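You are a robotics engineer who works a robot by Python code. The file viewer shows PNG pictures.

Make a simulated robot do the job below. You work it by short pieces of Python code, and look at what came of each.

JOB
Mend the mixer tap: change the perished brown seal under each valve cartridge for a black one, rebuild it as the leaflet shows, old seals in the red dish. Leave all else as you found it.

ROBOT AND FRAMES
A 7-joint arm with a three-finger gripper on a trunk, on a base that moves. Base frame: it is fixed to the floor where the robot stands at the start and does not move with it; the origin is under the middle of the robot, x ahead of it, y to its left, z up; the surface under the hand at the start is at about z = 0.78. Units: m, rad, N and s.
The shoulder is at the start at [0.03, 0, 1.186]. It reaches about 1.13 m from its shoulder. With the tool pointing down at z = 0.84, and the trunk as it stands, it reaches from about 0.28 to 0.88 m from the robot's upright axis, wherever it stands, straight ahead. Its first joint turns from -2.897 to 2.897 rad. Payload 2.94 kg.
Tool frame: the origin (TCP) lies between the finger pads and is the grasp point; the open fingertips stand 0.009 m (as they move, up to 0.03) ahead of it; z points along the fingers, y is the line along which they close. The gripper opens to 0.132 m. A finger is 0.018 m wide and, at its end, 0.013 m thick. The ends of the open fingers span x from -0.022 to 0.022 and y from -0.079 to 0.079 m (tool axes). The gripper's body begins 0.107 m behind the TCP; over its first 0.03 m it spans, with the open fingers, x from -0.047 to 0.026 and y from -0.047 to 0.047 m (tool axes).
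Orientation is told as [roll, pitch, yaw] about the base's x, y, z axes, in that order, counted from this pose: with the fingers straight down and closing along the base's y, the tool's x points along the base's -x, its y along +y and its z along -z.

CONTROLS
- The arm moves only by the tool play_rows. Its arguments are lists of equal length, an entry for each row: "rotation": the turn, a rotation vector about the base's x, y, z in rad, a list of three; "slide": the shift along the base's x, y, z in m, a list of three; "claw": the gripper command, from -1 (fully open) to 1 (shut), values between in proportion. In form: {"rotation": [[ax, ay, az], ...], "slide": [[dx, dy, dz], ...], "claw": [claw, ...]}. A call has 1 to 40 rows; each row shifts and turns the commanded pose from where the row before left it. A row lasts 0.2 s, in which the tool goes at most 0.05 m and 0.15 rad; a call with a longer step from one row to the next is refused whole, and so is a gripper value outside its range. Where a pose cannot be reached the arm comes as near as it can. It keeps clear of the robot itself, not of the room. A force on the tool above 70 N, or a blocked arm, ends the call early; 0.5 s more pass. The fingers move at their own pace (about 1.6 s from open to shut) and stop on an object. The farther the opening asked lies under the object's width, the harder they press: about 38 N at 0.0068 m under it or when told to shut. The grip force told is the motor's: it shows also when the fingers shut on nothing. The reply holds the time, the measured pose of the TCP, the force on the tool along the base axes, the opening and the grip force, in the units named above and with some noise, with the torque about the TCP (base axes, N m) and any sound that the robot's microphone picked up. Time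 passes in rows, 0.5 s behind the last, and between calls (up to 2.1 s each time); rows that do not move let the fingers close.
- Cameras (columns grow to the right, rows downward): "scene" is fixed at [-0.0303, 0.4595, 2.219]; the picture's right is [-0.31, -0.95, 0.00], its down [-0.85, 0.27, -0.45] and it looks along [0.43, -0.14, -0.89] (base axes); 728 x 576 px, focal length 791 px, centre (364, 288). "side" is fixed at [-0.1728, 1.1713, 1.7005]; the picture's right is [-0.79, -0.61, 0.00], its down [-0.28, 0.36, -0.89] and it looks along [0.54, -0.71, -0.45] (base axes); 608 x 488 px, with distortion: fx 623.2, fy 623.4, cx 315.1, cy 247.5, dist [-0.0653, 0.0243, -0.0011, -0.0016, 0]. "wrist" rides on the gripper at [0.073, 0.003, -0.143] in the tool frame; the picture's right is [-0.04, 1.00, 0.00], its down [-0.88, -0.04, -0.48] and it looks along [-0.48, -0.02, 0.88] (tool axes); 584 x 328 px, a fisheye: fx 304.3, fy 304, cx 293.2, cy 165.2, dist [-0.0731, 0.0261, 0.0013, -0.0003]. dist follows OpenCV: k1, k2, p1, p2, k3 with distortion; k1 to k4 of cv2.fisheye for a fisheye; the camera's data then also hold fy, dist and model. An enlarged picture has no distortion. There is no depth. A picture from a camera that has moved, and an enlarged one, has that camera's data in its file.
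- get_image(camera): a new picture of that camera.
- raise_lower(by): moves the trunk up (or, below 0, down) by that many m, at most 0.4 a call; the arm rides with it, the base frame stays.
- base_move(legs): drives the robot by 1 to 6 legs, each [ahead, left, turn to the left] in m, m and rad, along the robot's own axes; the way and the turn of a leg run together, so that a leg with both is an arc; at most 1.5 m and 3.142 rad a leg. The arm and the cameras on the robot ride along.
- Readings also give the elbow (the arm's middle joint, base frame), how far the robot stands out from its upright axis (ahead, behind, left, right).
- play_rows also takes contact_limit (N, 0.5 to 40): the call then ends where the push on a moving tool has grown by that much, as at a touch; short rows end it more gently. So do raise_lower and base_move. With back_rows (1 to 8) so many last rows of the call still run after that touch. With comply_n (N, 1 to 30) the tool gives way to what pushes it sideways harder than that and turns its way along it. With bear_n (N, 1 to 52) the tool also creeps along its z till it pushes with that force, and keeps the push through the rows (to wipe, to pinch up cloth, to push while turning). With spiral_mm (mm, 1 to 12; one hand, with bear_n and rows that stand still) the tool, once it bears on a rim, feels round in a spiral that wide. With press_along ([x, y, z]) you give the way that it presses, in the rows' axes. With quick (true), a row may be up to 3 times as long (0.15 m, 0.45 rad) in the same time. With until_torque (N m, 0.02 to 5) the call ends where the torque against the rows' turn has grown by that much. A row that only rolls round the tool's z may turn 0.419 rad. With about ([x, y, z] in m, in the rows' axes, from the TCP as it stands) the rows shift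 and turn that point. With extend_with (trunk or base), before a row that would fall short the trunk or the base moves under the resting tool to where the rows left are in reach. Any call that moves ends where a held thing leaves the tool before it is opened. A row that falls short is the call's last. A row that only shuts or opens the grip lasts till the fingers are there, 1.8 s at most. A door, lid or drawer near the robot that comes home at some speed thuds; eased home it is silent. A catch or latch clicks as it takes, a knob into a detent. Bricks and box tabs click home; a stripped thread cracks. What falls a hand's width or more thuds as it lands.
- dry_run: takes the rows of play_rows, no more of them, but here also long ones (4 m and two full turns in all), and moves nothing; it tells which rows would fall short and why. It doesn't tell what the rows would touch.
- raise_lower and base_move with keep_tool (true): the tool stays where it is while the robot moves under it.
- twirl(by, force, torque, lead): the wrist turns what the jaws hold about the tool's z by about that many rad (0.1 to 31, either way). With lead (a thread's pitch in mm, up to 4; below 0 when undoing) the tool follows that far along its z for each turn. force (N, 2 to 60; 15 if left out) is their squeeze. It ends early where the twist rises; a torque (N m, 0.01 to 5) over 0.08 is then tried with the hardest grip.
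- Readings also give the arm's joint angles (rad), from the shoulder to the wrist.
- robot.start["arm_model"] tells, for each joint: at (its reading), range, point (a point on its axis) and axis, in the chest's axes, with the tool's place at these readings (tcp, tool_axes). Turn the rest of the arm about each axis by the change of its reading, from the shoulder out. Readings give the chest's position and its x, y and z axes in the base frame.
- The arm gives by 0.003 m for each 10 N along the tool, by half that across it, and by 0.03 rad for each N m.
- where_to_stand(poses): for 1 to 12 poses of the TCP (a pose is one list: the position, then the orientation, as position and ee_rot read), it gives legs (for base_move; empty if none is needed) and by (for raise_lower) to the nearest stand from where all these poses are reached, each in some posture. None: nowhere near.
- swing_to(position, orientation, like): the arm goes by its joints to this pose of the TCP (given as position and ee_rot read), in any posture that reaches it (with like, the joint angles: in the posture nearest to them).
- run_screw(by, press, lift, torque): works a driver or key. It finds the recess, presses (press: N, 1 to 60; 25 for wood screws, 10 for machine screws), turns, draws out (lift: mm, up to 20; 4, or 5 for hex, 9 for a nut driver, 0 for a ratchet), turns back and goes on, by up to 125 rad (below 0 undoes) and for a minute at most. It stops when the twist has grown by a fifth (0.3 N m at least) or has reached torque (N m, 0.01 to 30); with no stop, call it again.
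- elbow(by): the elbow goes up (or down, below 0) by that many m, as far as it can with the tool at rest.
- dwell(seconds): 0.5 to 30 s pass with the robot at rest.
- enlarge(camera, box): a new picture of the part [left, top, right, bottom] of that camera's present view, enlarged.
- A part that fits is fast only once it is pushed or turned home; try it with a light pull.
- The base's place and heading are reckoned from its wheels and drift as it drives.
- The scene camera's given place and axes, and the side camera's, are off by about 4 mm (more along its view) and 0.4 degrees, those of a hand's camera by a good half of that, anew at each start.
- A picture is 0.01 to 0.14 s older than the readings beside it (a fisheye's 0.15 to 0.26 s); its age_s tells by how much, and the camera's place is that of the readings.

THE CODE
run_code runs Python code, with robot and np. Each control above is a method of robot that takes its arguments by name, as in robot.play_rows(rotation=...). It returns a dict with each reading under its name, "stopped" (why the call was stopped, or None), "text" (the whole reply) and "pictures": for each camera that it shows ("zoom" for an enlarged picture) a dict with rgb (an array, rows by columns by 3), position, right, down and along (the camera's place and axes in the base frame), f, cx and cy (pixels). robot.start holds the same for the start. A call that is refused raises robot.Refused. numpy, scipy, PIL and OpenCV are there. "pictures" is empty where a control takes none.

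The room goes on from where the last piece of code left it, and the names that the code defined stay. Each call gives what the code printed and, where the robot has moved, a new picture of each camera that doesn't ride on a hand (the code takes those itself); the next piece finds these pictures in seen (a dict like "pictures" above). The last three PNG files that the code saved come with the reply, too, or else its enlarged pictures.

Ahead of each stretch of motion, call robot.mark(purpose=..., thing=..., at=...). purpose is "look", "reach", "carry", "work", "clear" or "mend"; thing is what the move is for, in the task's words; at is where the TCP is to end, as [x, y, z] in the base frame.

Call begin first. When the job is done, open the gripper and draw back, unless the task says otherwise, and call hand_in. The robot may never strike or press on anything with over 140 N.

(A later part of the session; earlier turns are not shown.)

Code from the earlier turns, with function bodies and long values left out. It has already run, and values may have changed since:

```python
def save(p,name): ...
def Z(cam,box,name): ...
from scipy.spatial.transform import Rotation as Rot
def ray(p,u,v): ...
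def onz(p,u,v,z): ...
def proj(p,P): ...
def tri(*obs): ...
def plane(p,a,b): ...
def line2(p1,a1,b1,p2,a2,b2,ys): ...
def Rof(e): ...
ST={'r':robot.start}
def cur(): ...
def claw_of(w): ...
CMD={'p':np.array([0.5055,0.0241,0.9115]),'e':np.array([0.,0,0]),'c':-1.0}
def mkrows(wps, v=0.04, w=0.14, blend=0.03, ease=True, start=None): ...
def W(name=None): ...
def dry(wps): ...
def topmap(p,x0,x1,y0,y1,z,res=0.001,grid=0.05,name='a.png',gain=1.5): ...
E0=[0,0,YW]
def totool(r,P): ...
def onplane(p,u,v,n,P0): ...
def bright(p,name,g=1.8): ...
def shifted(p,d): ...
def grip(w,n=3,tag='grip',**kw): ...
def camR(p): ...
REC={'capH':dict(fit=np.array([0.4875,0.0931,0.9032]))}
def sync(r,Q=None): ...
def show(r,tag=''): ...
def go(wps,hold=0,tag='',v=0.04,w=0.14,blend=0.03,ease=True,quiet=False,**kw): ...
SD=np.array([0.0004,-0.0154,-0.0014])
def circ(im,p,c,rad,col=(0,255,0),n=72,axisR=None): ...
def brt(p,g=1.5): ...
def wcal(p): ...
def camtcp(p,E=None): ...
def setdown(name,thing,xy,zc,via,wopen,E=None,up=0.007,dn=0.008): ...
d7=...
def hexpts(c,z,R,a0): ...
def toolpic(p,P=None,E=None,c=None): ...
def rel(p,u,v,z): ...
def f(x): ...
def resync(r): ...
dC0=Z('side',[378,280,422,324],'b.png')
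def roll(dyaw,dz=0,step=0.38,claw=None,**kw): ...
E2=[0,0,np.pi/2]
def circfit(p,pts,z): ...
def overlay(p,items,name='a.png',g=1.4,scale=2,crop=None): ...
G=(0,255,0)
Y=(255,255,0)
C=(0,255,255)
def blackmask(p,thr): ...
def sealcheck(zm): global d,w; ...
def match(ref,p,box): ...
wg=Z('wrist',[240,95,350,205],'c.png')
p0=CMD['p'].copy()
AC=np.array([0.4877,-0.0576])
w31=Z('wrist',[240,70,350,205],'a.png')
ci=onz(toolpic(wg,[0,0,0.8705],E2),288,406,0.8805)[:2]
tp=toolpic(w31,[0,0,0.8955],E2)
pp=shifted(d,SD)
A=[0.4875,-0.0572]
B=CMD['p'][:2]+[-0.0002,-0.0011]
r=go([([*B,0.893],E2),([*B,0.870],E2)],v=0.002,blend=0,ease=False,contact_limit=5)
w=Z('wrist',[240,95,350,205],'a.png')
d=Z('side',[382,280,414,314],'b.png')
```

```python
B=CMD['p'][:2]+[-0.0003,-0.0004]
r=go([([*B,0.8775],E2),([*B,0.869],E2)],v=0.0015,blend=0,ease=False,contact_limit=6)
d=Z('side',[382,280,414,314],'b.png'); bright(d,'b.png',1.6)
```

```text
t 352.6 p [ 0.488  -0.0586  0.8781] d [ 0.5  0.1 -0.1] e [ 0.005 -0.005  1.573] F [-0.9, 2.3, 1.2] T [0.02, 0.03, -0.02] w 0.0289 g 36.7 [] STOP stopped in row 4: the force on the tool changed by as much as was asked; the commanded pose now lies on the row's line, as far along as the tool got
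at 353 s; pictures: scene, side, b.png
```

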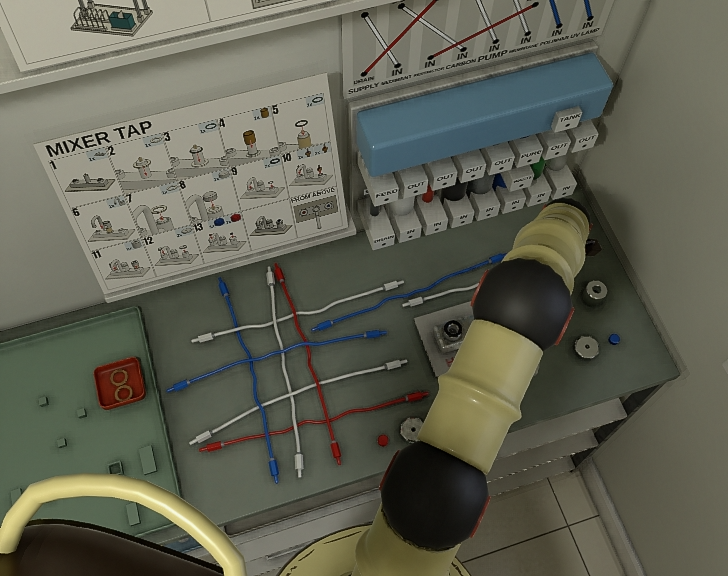

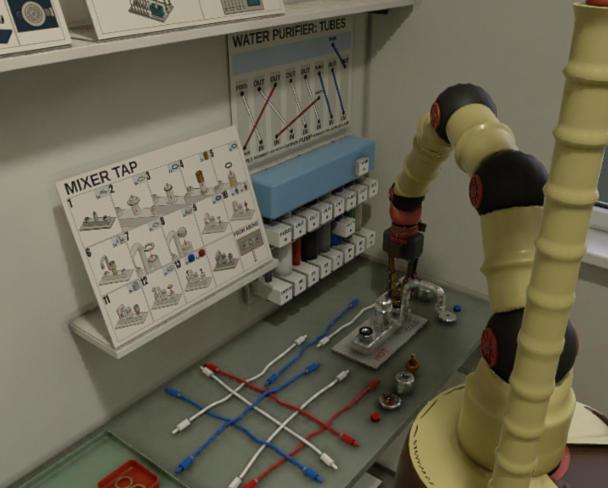

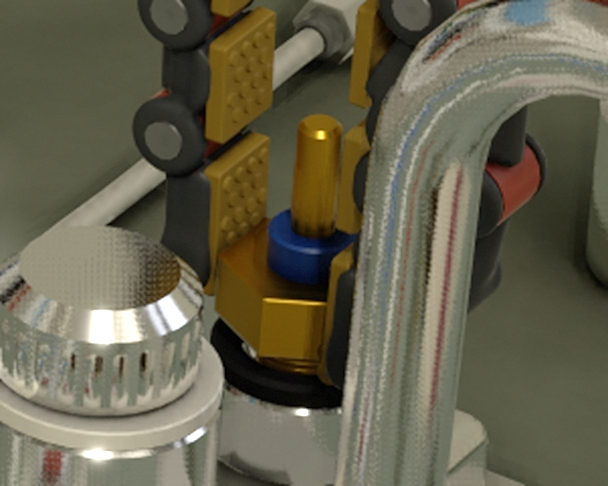

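```python
def stemz(p,u,v,A): 
    pp=shifted(p,SD); o,dd=ray(pp,u,v); n=np.array([dd[0],dd[1],0]); return onplane(pp,u,v,n,[A[0],A[1],0])
print('now',stemz(d,319,123,[0.4875,-0.0572]))
print('after 2.6 turns',stemz(dC0,294,98,[0.4875,-0.0572]))
print('hot home',stemz(d7,295,120,[0.488,0.093]))
```

```text
now [ 0.488  -0.0569  0.8855]
after 2.6 turns [ 0.4878 -0.057   0.8847]
hot home [0.488  0.093  0.8804]
at 353 s; pictures: none, as the robot has not moved
```

```python
robot.mark(purpose='work',thing='cold cartridge',at=[0.4878,-0.058,0.873])
r=go([(CMD['p']+[0,0.0002,-0.0008],E2)],ease=False)
r=robot.twirl(by=22,force=30,torque=0.6,lead=1.5); ST['r']=r; print(r['text'])
w=Z('wrist',[240,95,350,205],'a.png'); bright(w,'a.png',1.5); d=Z('side',[382,280,414,314],'b.png'); bright(d,'b.png',1.6)
```

```text
t 352.8 p [ 0.488  -0.0586  0.8781] d [ 0.5 -0.1  0.7] e [ 0.003 -0.005  1.573] F [-0.9, 2.9, 1.4] T [0.0, 0.0, 0.0] w 0.0289 g 36.3 [] 
time_s: 421.1
position: [0.4892, -0.0577, 0.8713]
ee_rot: [0.007, 0.01, -0.922]
wrist_force: [-0.2, -0.3, -0.1]
mean force: [-0.61, -0.29, 0.01]
ft_torque: [-0.02, 0.02, -0.01]
width: 0.044
finger_force: 0.1
joint angles: [0.792, 0.637, 0.527, 1.23, 0.014, 0.75, 0.119]
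elbow: [0.2651, 0.161, 1.4194]
trunk travel left (down, up): [-0.253, 0.287]
robot x, y, heading: [-0.0094, 0.4162, 0.004]
stands out: [0.568, 0.292, 0.27, 0.544]
chest position: [-0.0088, 0.4139, 1.1884]
chest axes: [[1.0, -0.0007, -0.0044], [0.0007, 1.0, 0.003], [0.0044, -0.003, 1.0]]
fingers rolled: 18.815
strokes: 8
stopped: the twist at the wrist rose to the torque asked for
at 421 s; pictures: scene, side, a.png, b.png
```

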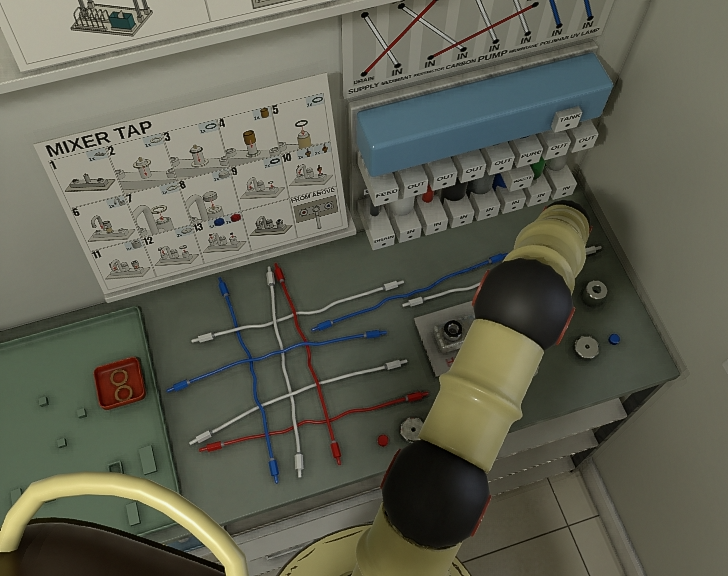

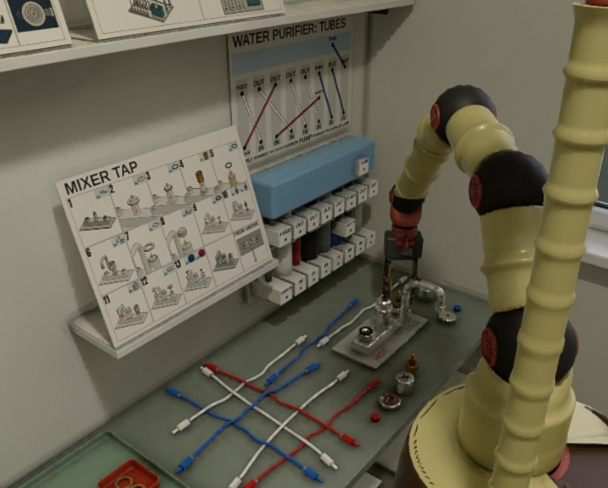

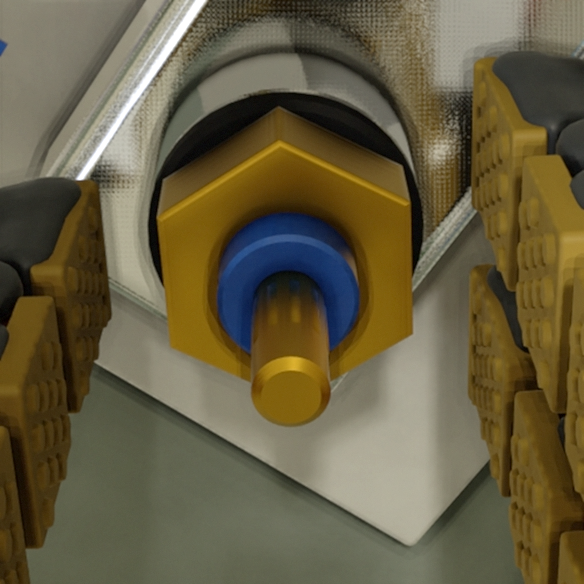

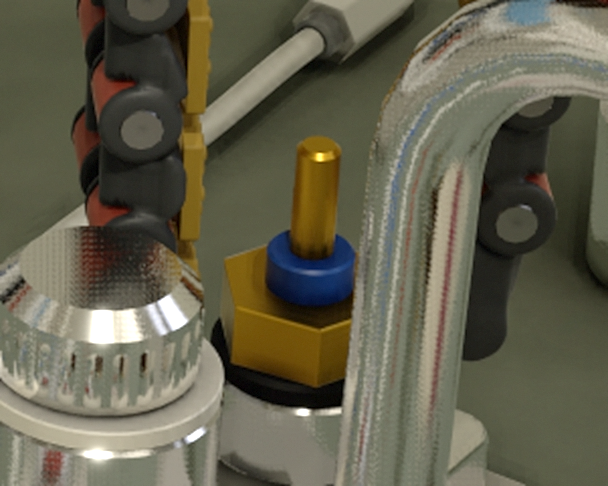

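```python
print('now',stemz(d,318,145,[0.4875,-0.0572]))
CMD['p']=np.array([0.4885,-0.0577,0.8715]); CMD['e']=np.array([0.005,0.009,-0.922]); CMD['c']=claw_of(0.044)
robot.mark(purpose='clear',thing='cold cartridge',at=[0.4885,-0.0577,0.93])
S=np.array([0.3528,0.1040,0.8305])
r=go([([0.4885,-0.0577,0.90],[0,0,-0.922])],v=0.03,ease=False,quiet=True) if False else None
robot.mark(purpose='reach',thing='hot cartridge',at=list(S))
r=go([([0.4885,-0.0577,0.955],[0,0,-1.1]),([0.502,0.02,0.96],E0),([0.485,0.105,0.95],E0,claw_of(0.042)),([S[0],S[1],0.92],E0),([S[0],S[1],0.845],E0)],blend=0.03,hold=1)
w=Z('wrist',[240,95,350,205],'a.png'); bright(w,'a.png',1.4)
```

```text
now [ 0.488  -0.0569  0.881 ]
 t 424.3 p [0.3523 0.1054 0.8465] d [-0.5  1.4  1.5] e [ 0.     0.001 -1.566] F [-0.9, -0.4, -0.5] T [0.01, -0.02, 0.0] w 0.0421 g 0.0 []
at 424 s; pictures: scene, side, a.png
```

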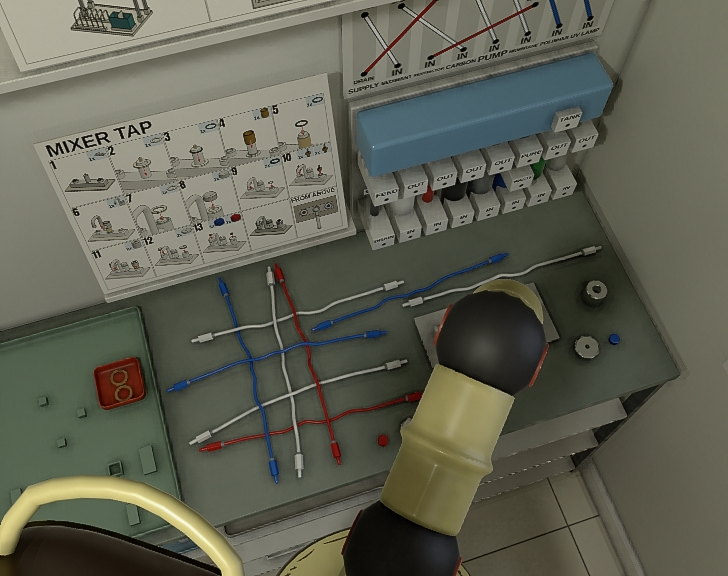

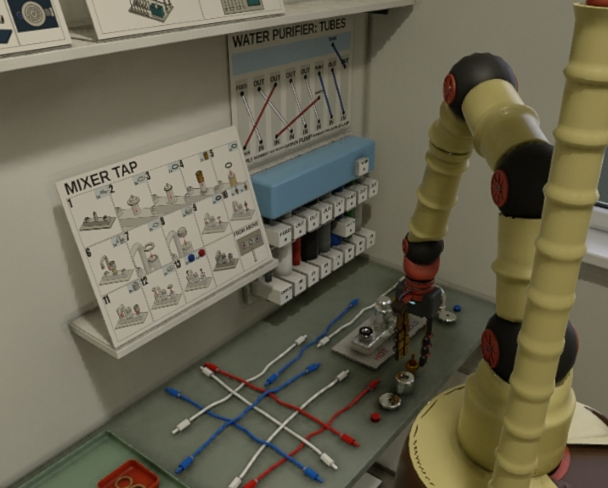

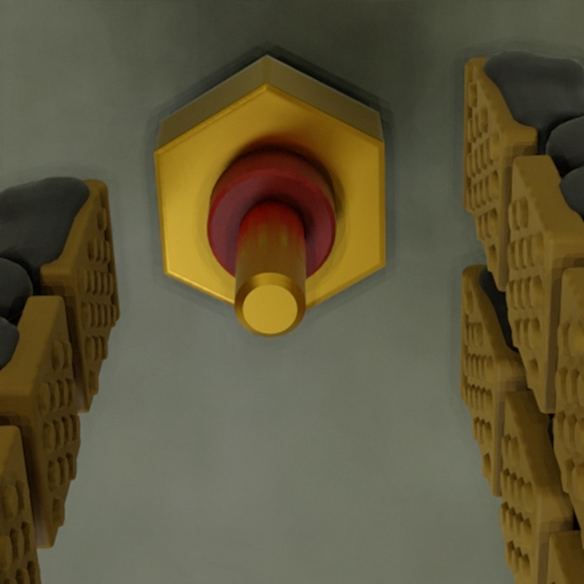

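```python
o=onz(toolpic(w,[0,0,0.846],E0),270,309,0.840)[:2]; print(o)
B=CMD['p'][:2]+o+[0,0.0005]
r=go([([*B,0.8300],E0,claw_of(0.037))],v=0.01,hold=1)
r=grip(0.022,n=2); zg=r['position'][2]
wg=Z('wrist',[240,95,350,205],'c.png'); bright(wg,'c.png',1.4)
E3=[0,0,np.radians(-28)]
AH=np.array([0.4880,0.0942])
robot.mark(purpose='carry',thing='hot cartridge',at=[*AH,0.876])
r=go([([*B,0.915],E0),([*AH,0.925],E3),([*AH,0.896],E3)],blend=0.02,v=0.03,hold=2)
w32=Z('wrist',[240,70,350,205],'a.png'); bright(w32,'a.png',1.5); d=Z('side',[350,300,384,342],'b.png'); bright(d,'b.png',1.6)
```

```text
[-0.0018  0.0025]
 t 425.5 p [0.3508 0.1069 0.8309] d [-0.2 -0.1  0.9] e [ 0.006  0.001 -1.568] F [-0.3, -1.0, 0.2] T [0.0, 0.02, 0.04] w 0.0372 g 0.0 [] 
grip t 427.4 p [0.3511 0.1069 0.8313] d [ 0.1 -0.1  1.3] e [ 0.004  0.003 -1.568] F [0.5, 0.4, 1.1] T [0.02, -0.02, 0.03] w 0.0289 g 37.2 ['mean force: [0.11, 0.03, 0.08]'] 
 t 430.8 p [0.4876 0.0954 0.897 ] d [-0.4  1.2  1. ] e [ 0.004  0.    -0.484] F [-1.2, -0.6, -0.3] T [0.0, 0.0, -0.02] w 0.0289 g 36.8 ['mean force: [0.14, -0.2, -0.92]']
at 431 s; pictures: scene, side, c.png, a.png, b.png
```

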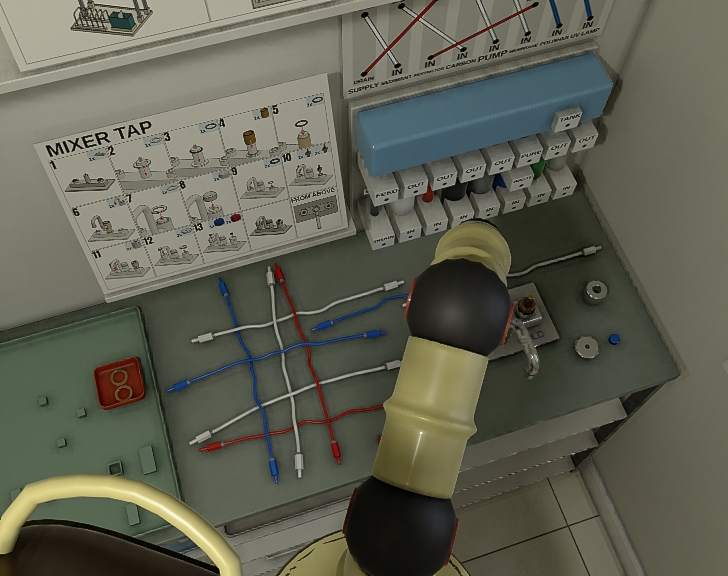

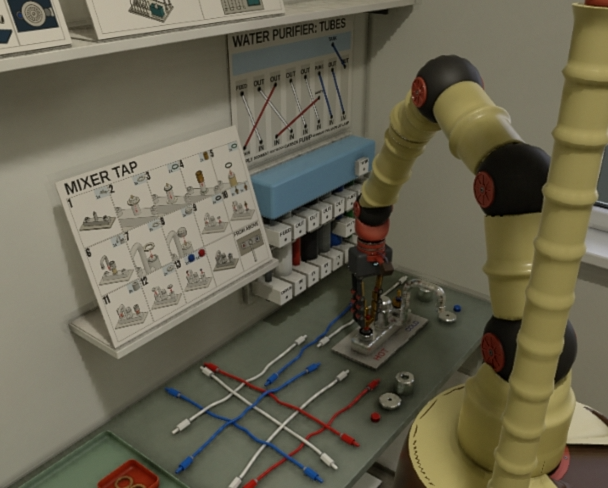

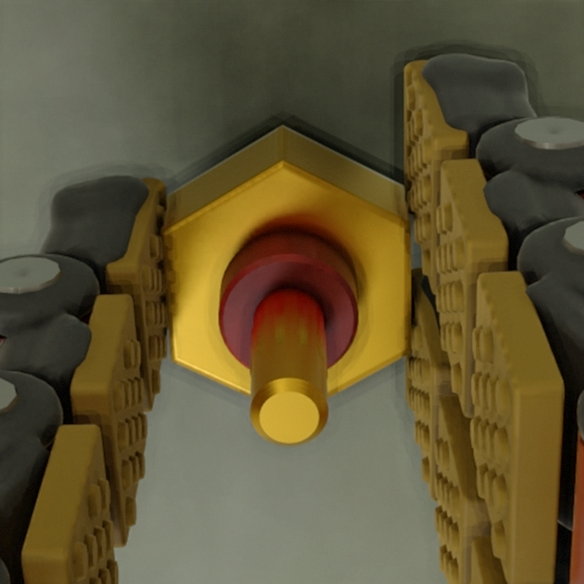

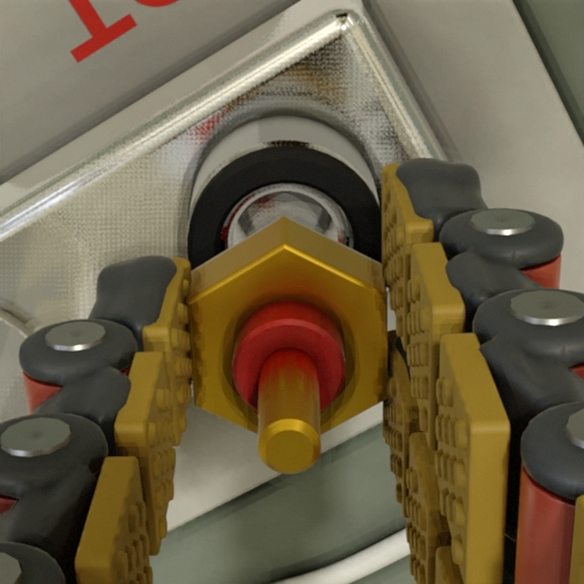

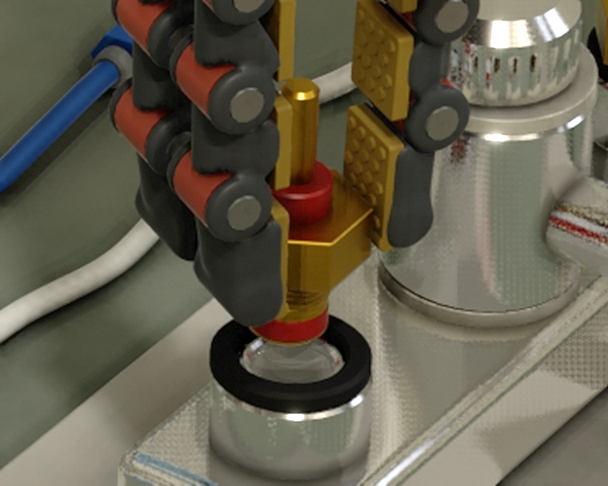

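```python
ci=onz(toolpic(wg,[0,0,0.8311],E3),289,417,0.840)[:2]; print('in hand',ci)
tp=toolpic(w32,[0,0,0.8968],E3)
overlay(tp,[([*ci,0.838],0.0103,G),([*ci,0.8195],0.017,Y),([*ci,0.8360],0.0169,(255,0,0))],'a.png',g=1.6,scale=3,crop=(160,80,420,300))
pp=shifted(d,SD); A=[0.488,0.0930]
overlay(pp,[([*A,0.838],0.0103,G),([*A,0.8390],0.0169,(255,0,0)),([*A,0.8968-0.052],0.0088,Y),([*A,0.8968+0.008],0.003,C)],'b.png',g=1.6,scale=3,crop=(190,60,400,420))
```

```text
in hand [ 0.002  -0.0011]
at 431 s; pictures: a.png, b.png
```

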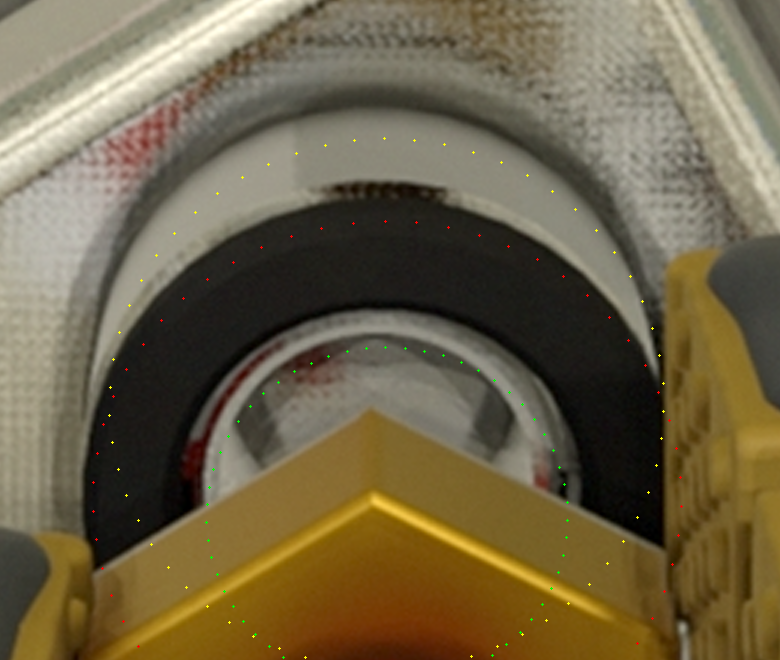

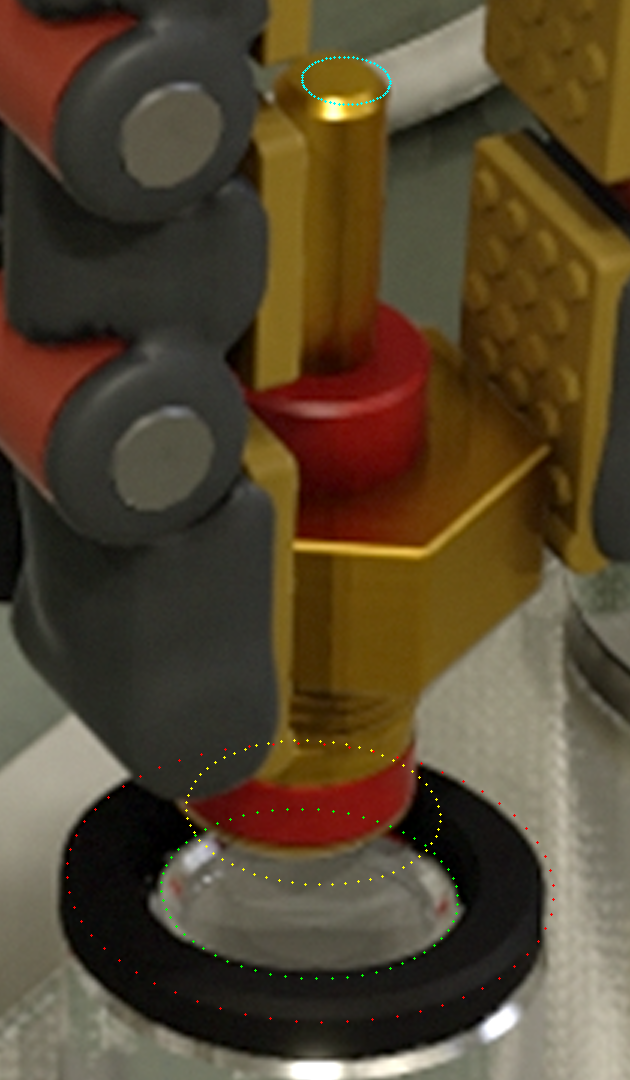

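```python
B=CMD['p'][:2]+[-0.0015,0.0007]
r=go([([*B,0.8935],E3),([*B,0.870],E3)],v=0.002,blend=0,ease=False,contact_limit=6)
w=Z('wrist',[240,95,350,205],'a.png'); bright(w,'a.png',1.5); d=Z('side',[350,300,384,342],'b.png'); bright(d,'b.png',1.6)
```

```text
t 433.7 p [0.4859 0.0961 0.8775] d [-0.6  1.2  0. ] e [ 0.005  0.003 -0.485] F [-1.8, -1.5, -0.2] T [0.01, 0.11, -0.01] w 0.0289 g 36.5 [] STOP stopped in row 12: the force on the tool changed by as much as was asked; the commanded pose now lies on the row's line, as far along as the tool got
at 434 s; pictures: scene, side, a.png, b.png
```

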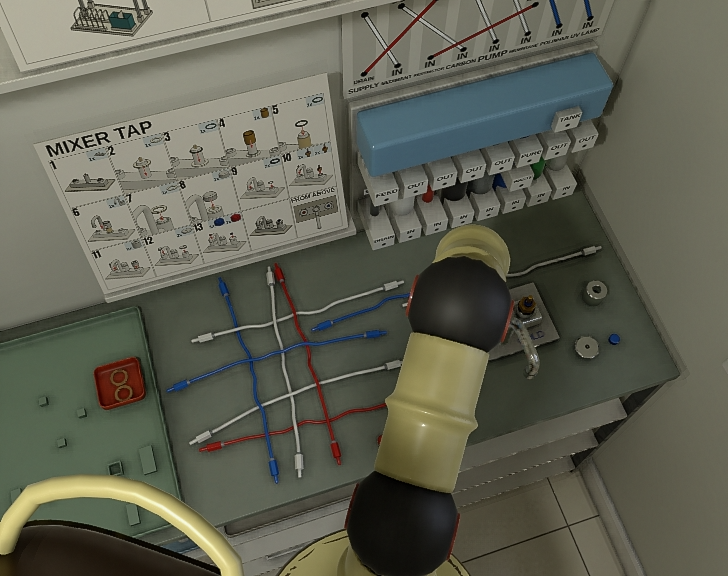

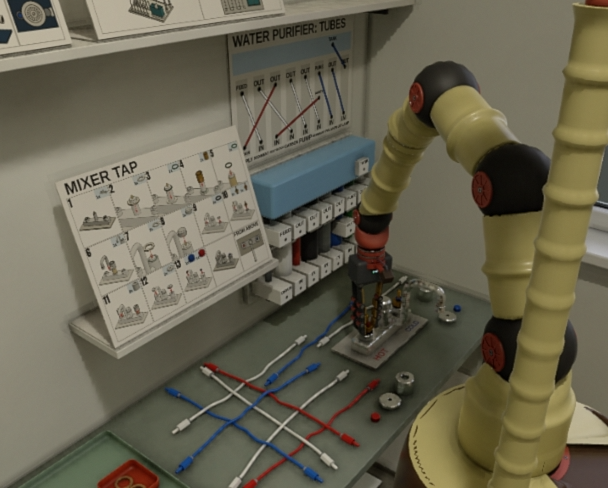

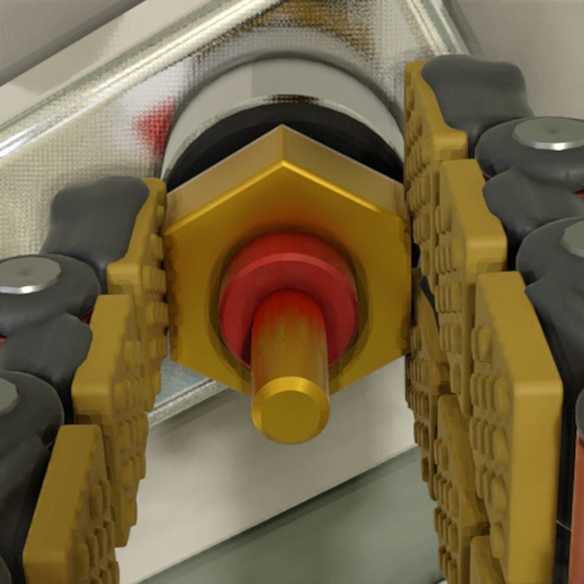

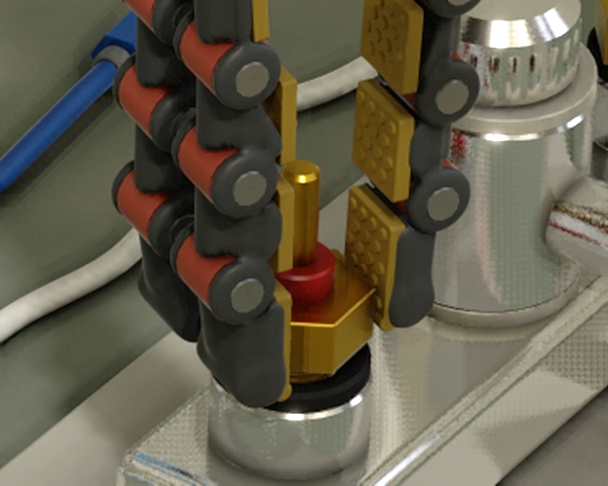

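```python
print('stem',stemz(d,302,167,[0.488,0.093]))
robot.mark(purpose='work',thing='hot cartridge',at=[0.488,0.094,0.872])
axis=CMD['p'][:2]+ci+[-0.0002,-0.0002]
dy=-2.70; n=19
dz=np.full(n,-0.00065/n); dz[0]-=0.0008
sl=[[0,0,float(z)] for z in dz]; sl[0][0]=-0.0002; sl[0][1]=-0.0002
r=robot.play_rows(rotation=[[0,0,dy/n]]*n,slide=sl,claw=[CMD['c']]*n,about=[float(ci[0]),float(ci[1]),0],until_torque=0.4); ST['r']=r
c2=Rot.from_rotvec([0,0,dy]).apply([ci[0],ci[1],0])[:2]
CMD['p']=np.r_[axis-c2,CMD['p'][2]+dz.sum()]; CMD['e']=np.array([0,0,E3[2]+dy]); show(r); print(r['joint angles'],axis)
w=Z('wrist',[240,95,350,205],'a.png'); bright(w,'a.png',1.5); d=Z('side',[350,300,384,342],'b.png'); bright(d,'b.png',1.6)
```

```text
stem [0.4878 0.0929 0.8852]
 t 437.9 p [0.4897 0.0941 0.8771] d [-0.9  0.6  1. ] e [-0.001  0.003  3.095] F [0.7, 1.9, -0.3] T [0.0, 0.0, -0.04] w 0.0289 g 36.7 [] 
[0.6, 0.408, 0.646, 1.499, 0.005, 0.581, 2.583] [0.4883 0.0936]
at 438 s; pictures: scene, side, a.png, b.png
```

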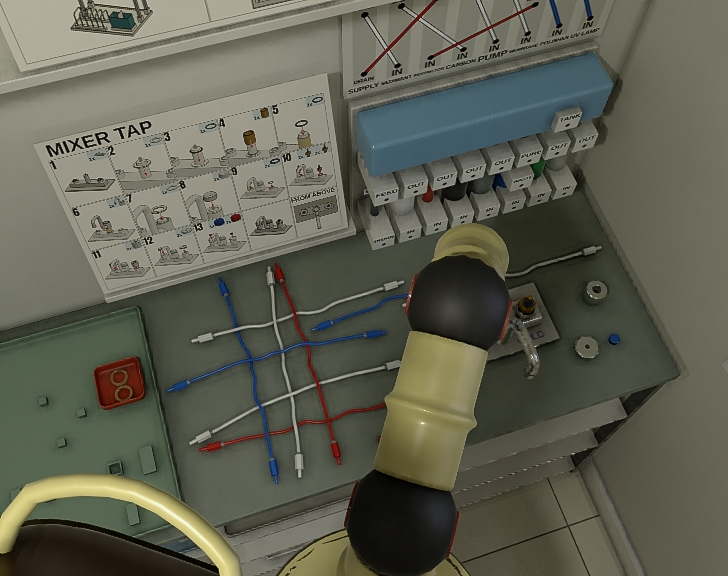

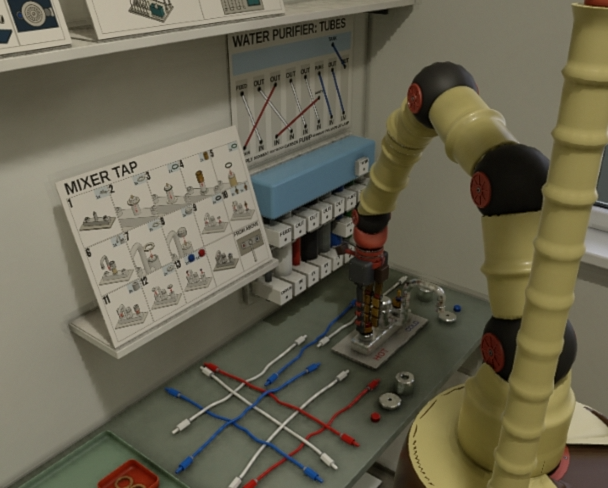

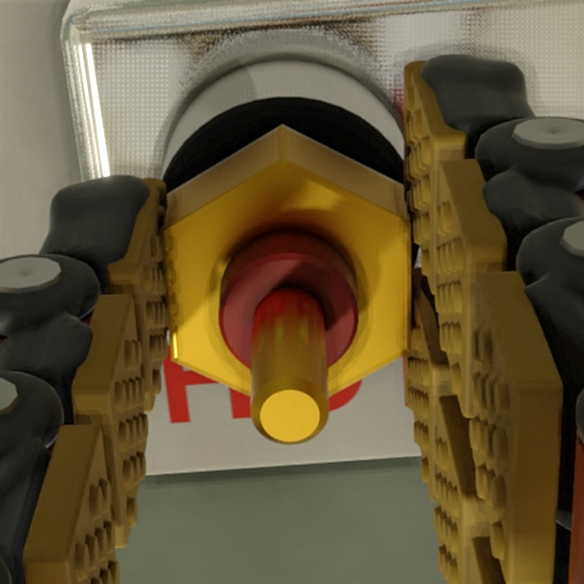

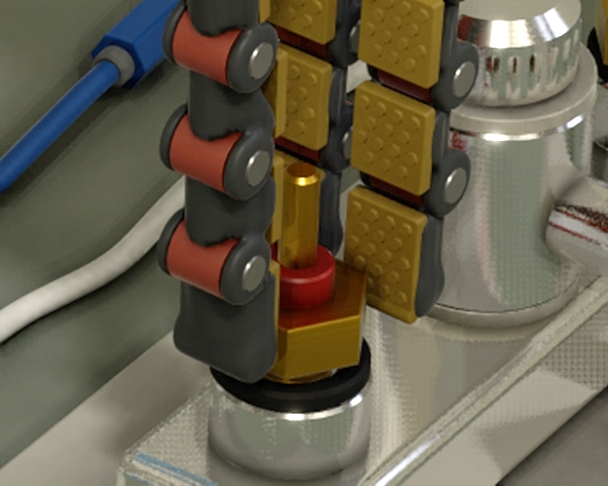

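```python
AXH=np.array([0.4880,0.0939])
tot=2.70
for k,dyaw in enumerate((5.236,5.236,4.0)):
    r=grip(0.040,n=1,tag='open')
    if k==0: r=go([([*AXH,CMD['p'][2]-0.0005],None)],ease=False,quiet=True)
    r=roll(5.236,step=0.4)
    r=grip(0.022,n=1)
    r=roll(-dyaw,dz=-0.0015*dyaw/(2*np.pi),step=0.3,until_torque=0.35)
    d=Z('side',[350,300,384,342],'b.png')
    if r['stopped']: break
    tot+=dyaw
print(tot,r['joint angles'])
w=Z('wrist',[240,95,350,205],'a.png'); bright(w,'a.png',1.5); bright(d,'b.png',1.6)
```

```text
open t 438.6 p [0.4896 0.0931 0.8773] d [-1.  -0.4  1.2] e [-0.001  0.003  3.095] F [-0.1, -0.1, -0.1] T [0.03, -0.01, 0.0] w 0.0401 g 0.1 ['mean force: [0.4, 1.41, 0.05]'] 
roll t 442.5 p [0.4877 0.0942 0.8768] d [-0.3  0.3  1.2] e [ 0.005 -0.004  2.051] F [0.1, -0.2, -0.3] T [0.04, 0.02, -0.03] w 0.0401 g 0.0 [] 
grip t 444.1 p [0.4881 0.0942 0.8774] d [0.1 0.3 1.8] e [ 0.    -0.002  2.051] F [0.1, 2.2, 0.1] T [0.02, 0.0, 0.0] w 0.029 g 34.2 ['mean force: [-0.19, 0.77, 0.23]'] 
roll t 448.1 p [0.4882 0.0939 0.876 ] d [0.2 0.  1.7] e [-0.003 -0.003  3.097] F [-0.6, 2.4, 4.7] T [0.04, -0.05, 0.0] w 0.029 g 36.9 [] 
open t 449.8 p [0.488  0.0932 0.8767] d [ 0.  -0.7  2.4] e [-0.001 -0.004  3.089] F [-0.5, 0.3, -0.6] T [0.0, 0.01, 0.02] w 0.0399 g 0.0 ['mean force: [-0.53, 0.14, -0.47]'] 
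roll t 453.0 p [0.4865 0.0946 0.8742] d [-1.5  0.7 -0.1] e [ 0.008 -0.007  2.054] F [0.0, -0.5, 0.1] T [0.03, 0.05, 0.03] w 0.0399 g 0.0 [] 
grip t 454.5 p [0.487  0.095  0.8744] d [-1.   1.1  0.1] e [0.    0.001 2.046] F [2.0, 0.4, 1.7] T [0.01, 0.08, 0.02] w 0.0288 g 36.9 ['mean force: [1.15, 0.47, 0.67]'] 
roll t 458.8 p [0.4881 0.0938 0.8734] d [ 0.1 -0.1  0.4] e [ 0.005 -0.004  3.091] F [-1.7, -1.3, 2.8] T [-0.06, -0.07, -0.01] w 0.0288 g 37.2 [] 
open t 459.8 p [0.4874 0.0941 0.8719] d [-0.6  0.2 -1.1] e [ 0.003 -0.004  3.093] F [0.1, -0.2, -0.5] T [0.02, -0.02, 0.03] w 0.0398 g 0.0 ['mean force: [-0.55, -0.8, 1.42]'] 
roll t 463.3 p [0.4886 0.095  0.8727] d [ 0.6  1.1 -0.3] e [ 0.004 -0.002  2.051] F [0.3, -0.8, 0.3] T [-0.03, 0.01, -0.01] w 0.0398 g 0.1 [] 
grip t 464.6 p [0.4877 0.0949 0.8735] d [-0.3  1.   0.5] e [ 0.004 -0.004  2.051] F [1.7, 3.2, 0.5] T [-0.06, -0.05, 0.02] w 0.0286 g 35.5 ['mean force: [0.78, 1.05, -0.06]'] 
roll t 467.9 p [0.4876 0.0938 0.8719] d [-0.4 -0.1 -0.2] e [ 0.002 -0.004 -1.956] F [3.5, 3.5, 1.4] T [-0.03, 0.02, 0.03] w 0.0286 g 37.3 [] 
17.172 [0.602, 0.41, 0.651, 1.501, -0.002, 0.571, 1.353]
at 468 s; pictures: scene, side, a.png, b.png
```

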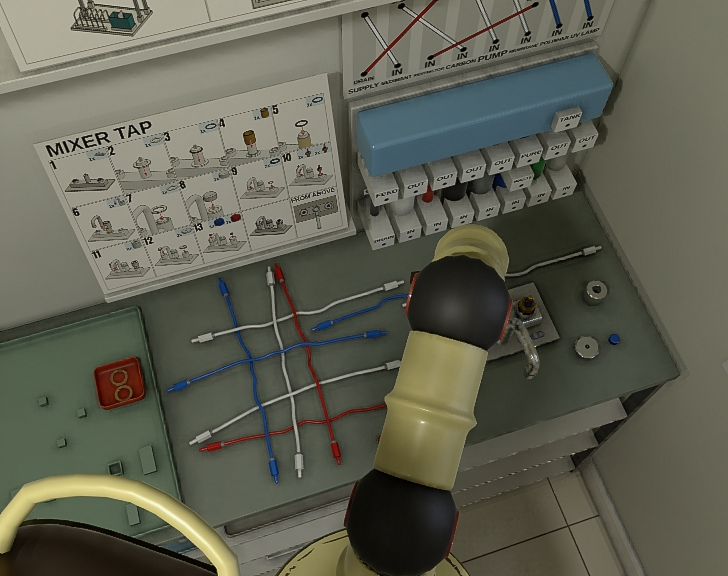

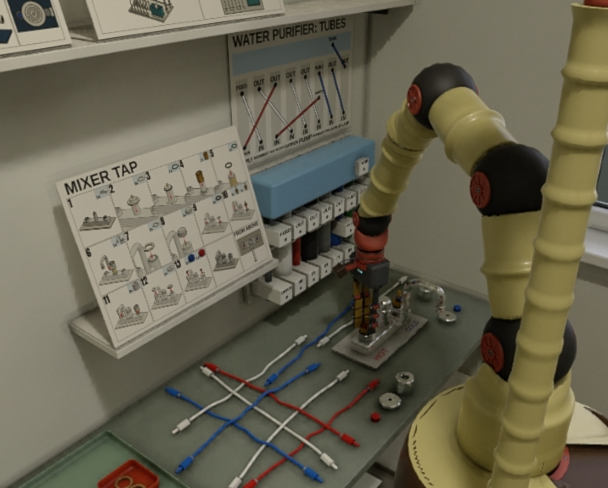

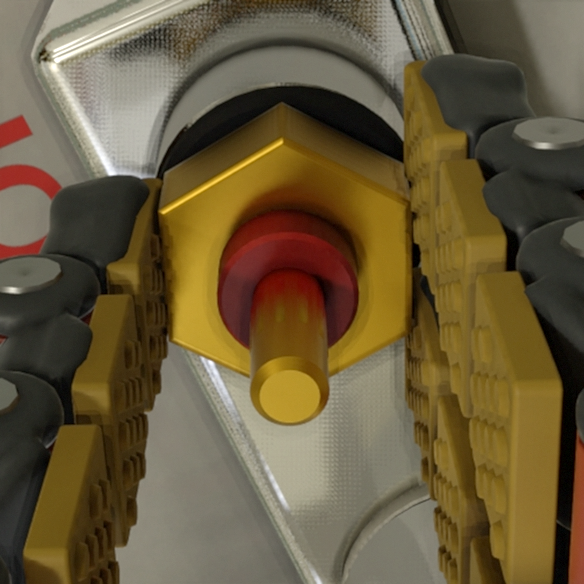

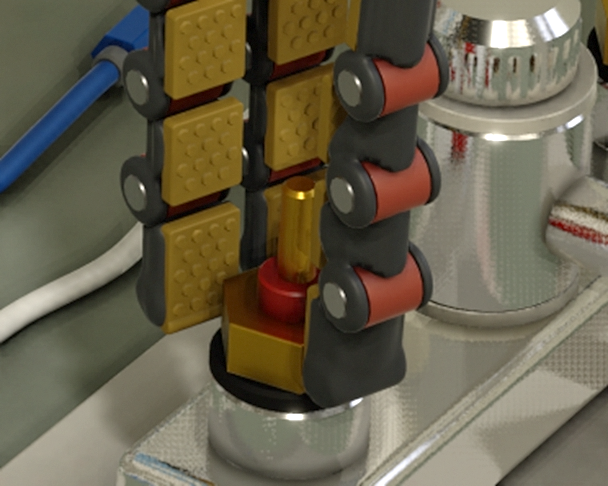

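```python
y0=CMD['e'][2]
r=roll(-1.5,dz=-0.0003,step=0.04,until_torque=0.45); print(r['text']); print('turned',y0-CMD['e'][2],'total',tot+y0-CMD['e'][2])
w=Z('wrist',[240,95,350,205],'a.png'); bright(w,'a.png',1.5); d=Z('side',[350,300,384,342],'b.png'); bright(d,'b.png',1.6)
```

```text
roll t 475.7 p [0.4875 0.0942 0.8715] d [-0.5  0.3 -0.3] e [ 0.005 -0.004  2.836] F [-1.0, 2.2, 2.8] T [-0.01, -0.06, 0.05] w 0.0286 g 36.9 [] 
time_s: 475.7
position: [0.4875, 0.0942, 0.8715]
ee_rot: [0.005, -0.004, 2.836]
wrist_force: [-1.0, 2.2, 2.8]
ft_torque: [-0.01, -0.06, 0.05]
width: 0.0286
finger_force: 36.9
joint angles: [0.599, 0.414, 0.653, 1.494, -0.009, 0.579, 2.854]
elbow: [0.2673, 0.2445, 1.4684]
joints allow a turn about the tool's z of: [0.0, -5.76]
trunk travel left (down, up): [-0.253, 0.287]
robot x, y, heading: [-0.0094, 0.4162, 0.004]
stands out: [0.596, 0.292, 0.27, 0.385]
chest position: [-0.0089, 0.4169, 1.1876]
chest axes: [[1.0, -0.0007, -0.0041], [0.0007, 1.0, 0.0013], [0.0041, -0.0013, 1.0]]
turned 1.5 total 18.672
at 476 s; pictures: scene, side, a.png, b.png
```

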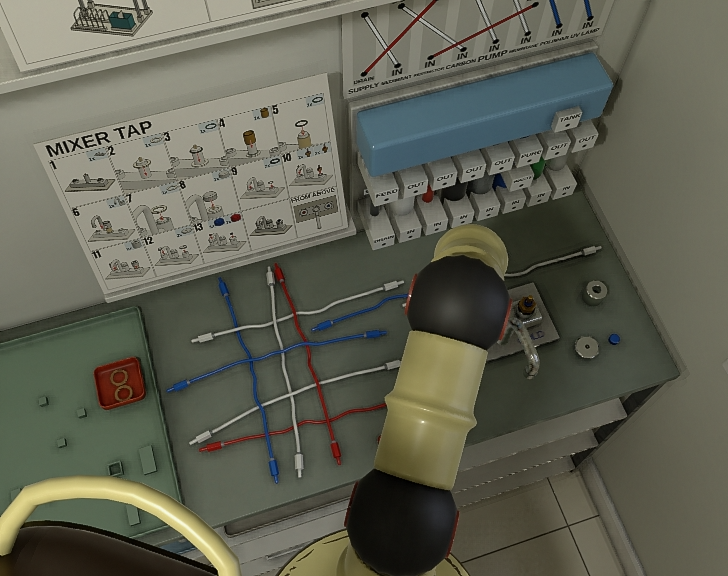

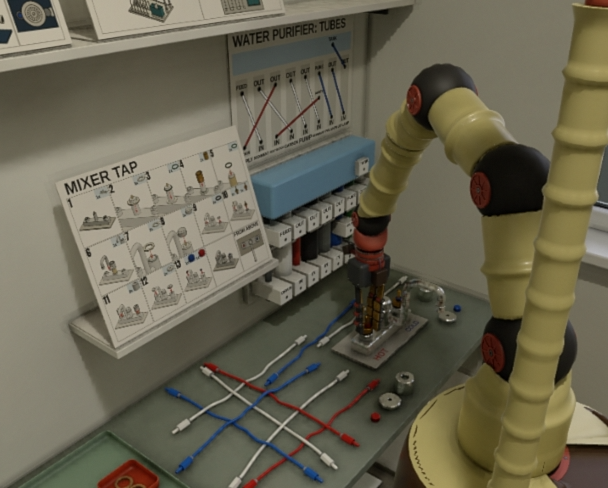

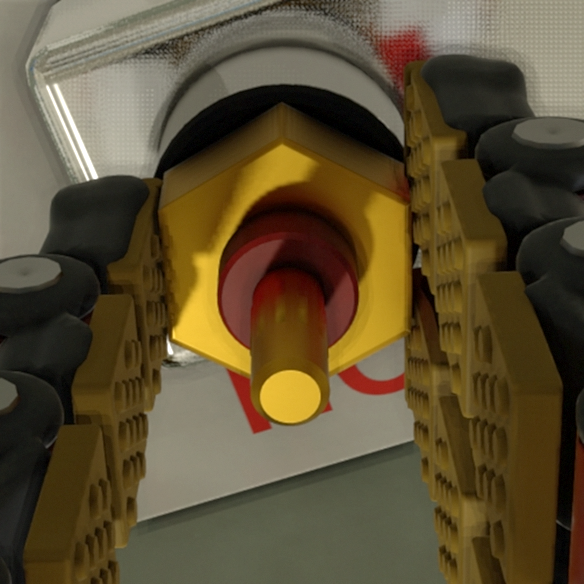

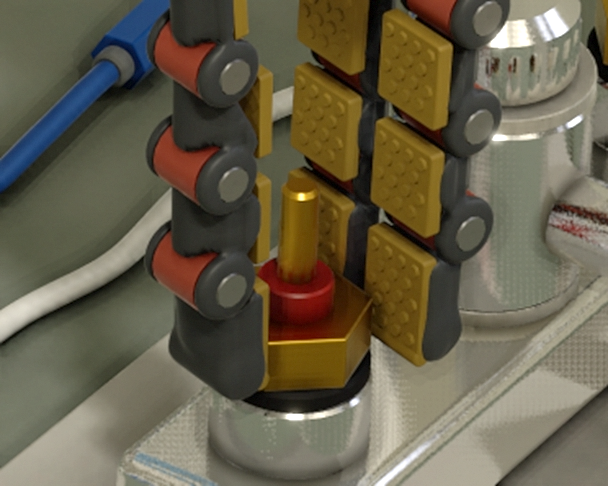

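```python
r=grip(0.040,n=1,tag='open')
r=roll(2*np.pi/3,step=0.4)
r=grip(0.020,n=1)
y0=CMD['e'][2]
r=roll(-1.36,dz=-0.0001,step=0.035,until_torque=0.45); print(r['text']); print('turned',y0-CMD['e'][2],'yaw',np.degrees(r['ee_rot'][2]))
w=Z('wrist',[240,95,350,205],'a.png'); bright(w,'a.png',1.5); d=Z('side',[350,300,384,342],'b.png'); bright(d,'b.png',1.6)
```

```text
open t 476.7 p [0.4871 0.0934 0.8711] d [-0.9 -0.5 -0.7] e [ 0.005 -0.006  2.834] F [-1.1, -0.1, -0.6] T [0.0, -0.02, 0.01] w 0.04 g 0.1 ['mean force: [0.03, 1.12, 1.81]'] 
roll t 478.4 p [0.4882 0.0938 0.8716] d [ 0.2 -0.1 -0.2] e [ 0.001  0.001 -1.351] F [0.2, 0.4, 0.0] T [0.03, 0.01, 0.02] w 0.04 g 0.1 [] 
grip t 479.5 p [0.4872 0.0938 0.8719] d [-0.8 -0.1  0.1] e [ 0.001  0.002 -1.36 ] F [2.4, 1.0, 0.3] T [0.0, 0.02, 0.04] w 0.0286 g 30.1 ['mean force: [0.5, 0.3, 0.06]'] 
roll t 483.2 p [0.4872 0.0939 0.8719] d [-0.8  0.   0.1] e [ 0.     0.003 -1.724] F [-1.6, -2.4, 0.6] T [-0.22, 0.03, -0.22] w 0.0286 g 30.8 [] STOP stopped in row 12: the torque grew by the amount asked; the commanded pose is now the measured one
time_s: 483.2
position: [0.4872, 0.0939, 0.8719]
ee_rot: [0.0, 0.003, -1.724]
wrist_force: [-1.6, -2.4, 0.6]
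ft_torque: [-0.22, 0.03, -0.22]
width: 0.0286
finger_force: 30.8
joint angles: [0.602, 0.415, 0.651, 1.496, 0.005, 0.576, 1.121]
elbow: [0.2679, 0.2402, 1.4705]
joints allow a turn about the tool's z of: [1.745, -4.014]
trunk travel left (down, up): [-0.253, 0.287]
robot x, y, heading: [-0.0094, 0.4162, 0.004]
stands out: [0.568, 0.292, 0.27, 0.387]
chest position: [-0.008, 0.4141, 1.189]
chest axes: [[1.0, -0.0008, -0.0042], [0.0008, 1.0, 0.002], [0.0042, -0.002, 1.0]]
stopped in row 12: the torque grew by the amount asked; the commanded pose is now the measured one
turned 0.36570291183478276 yaw -98.77792388055393
at 483 s; pictures: scene, side, a.png, b.png
```

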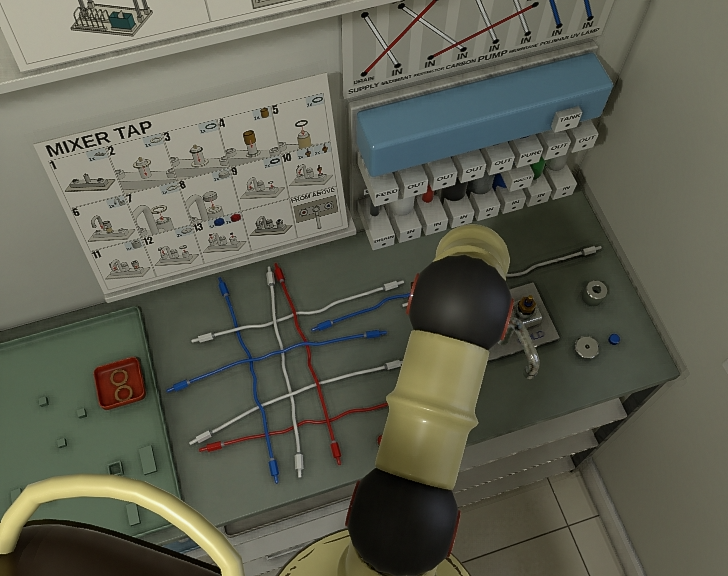

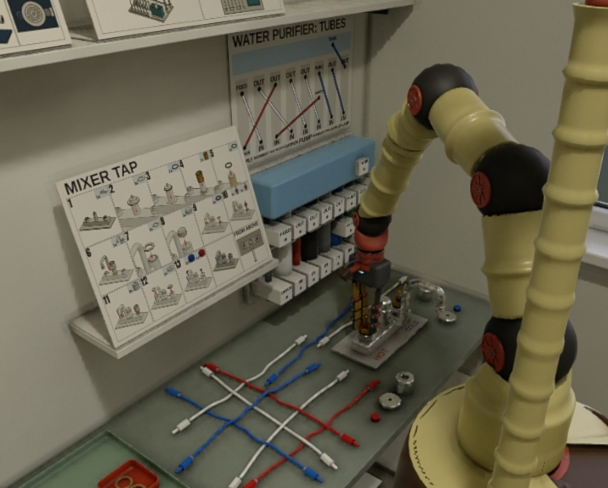

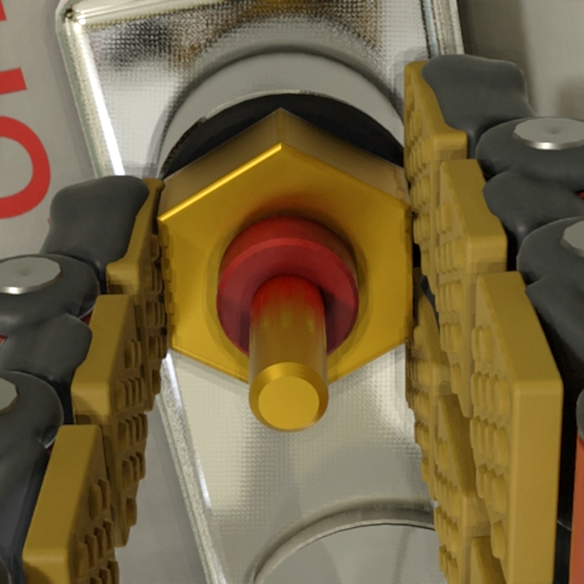

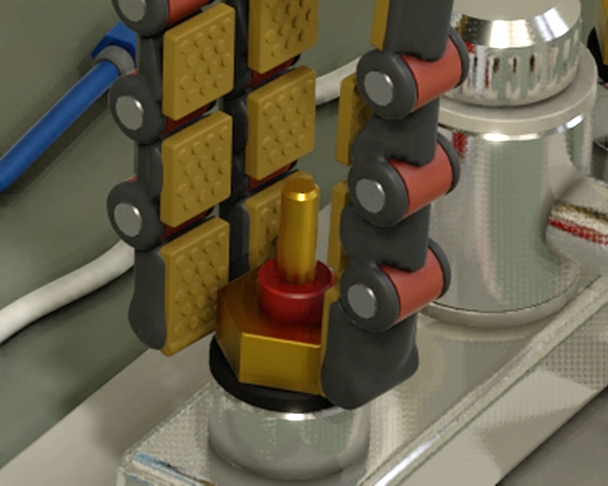

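```python
print('stem',stemz(d,301,186,[0.488,0.093]))
CMD['p']=np.array([0.4873,0.0939,0.8719]); CMD['e']=np.array([0.001,0.002,-1.724])
y0=CMD['e'][2]
r=roll(-0.24,step=0.015,until_torque=0.7,claw=claw_of(0.017)); print('turned',y0-CMD['e'][2],'yaw',np.degrees(r['ee_rot'][2]))
w=Z('wrist',[240,95,350,205],'a.png'); bright(w,'a.png',1.5); d=Z('side',[350,300,384,342],'b.png'); bright(d,'b.png',1.6)
```

```text
stem [0.4878 0.0929 0.8806]
roll t 487.1 p [0.4872 0.0938 0.8719] d [-0.1 -0.1  0. ] e [-0.002  0.006 -1.809] F [-0.6, 0.1, -0.1] T [-0.03, -0.08, 0.04] w 0.0286 g 30.3 [] STOP stopped in row 8: the torque grew by the amount asked; the commanded pose is now the measured one
turned 0.08499999999999996 yaw -103.64806513916592
at 487 s; pictures: scene, side, a.png, b.png
```

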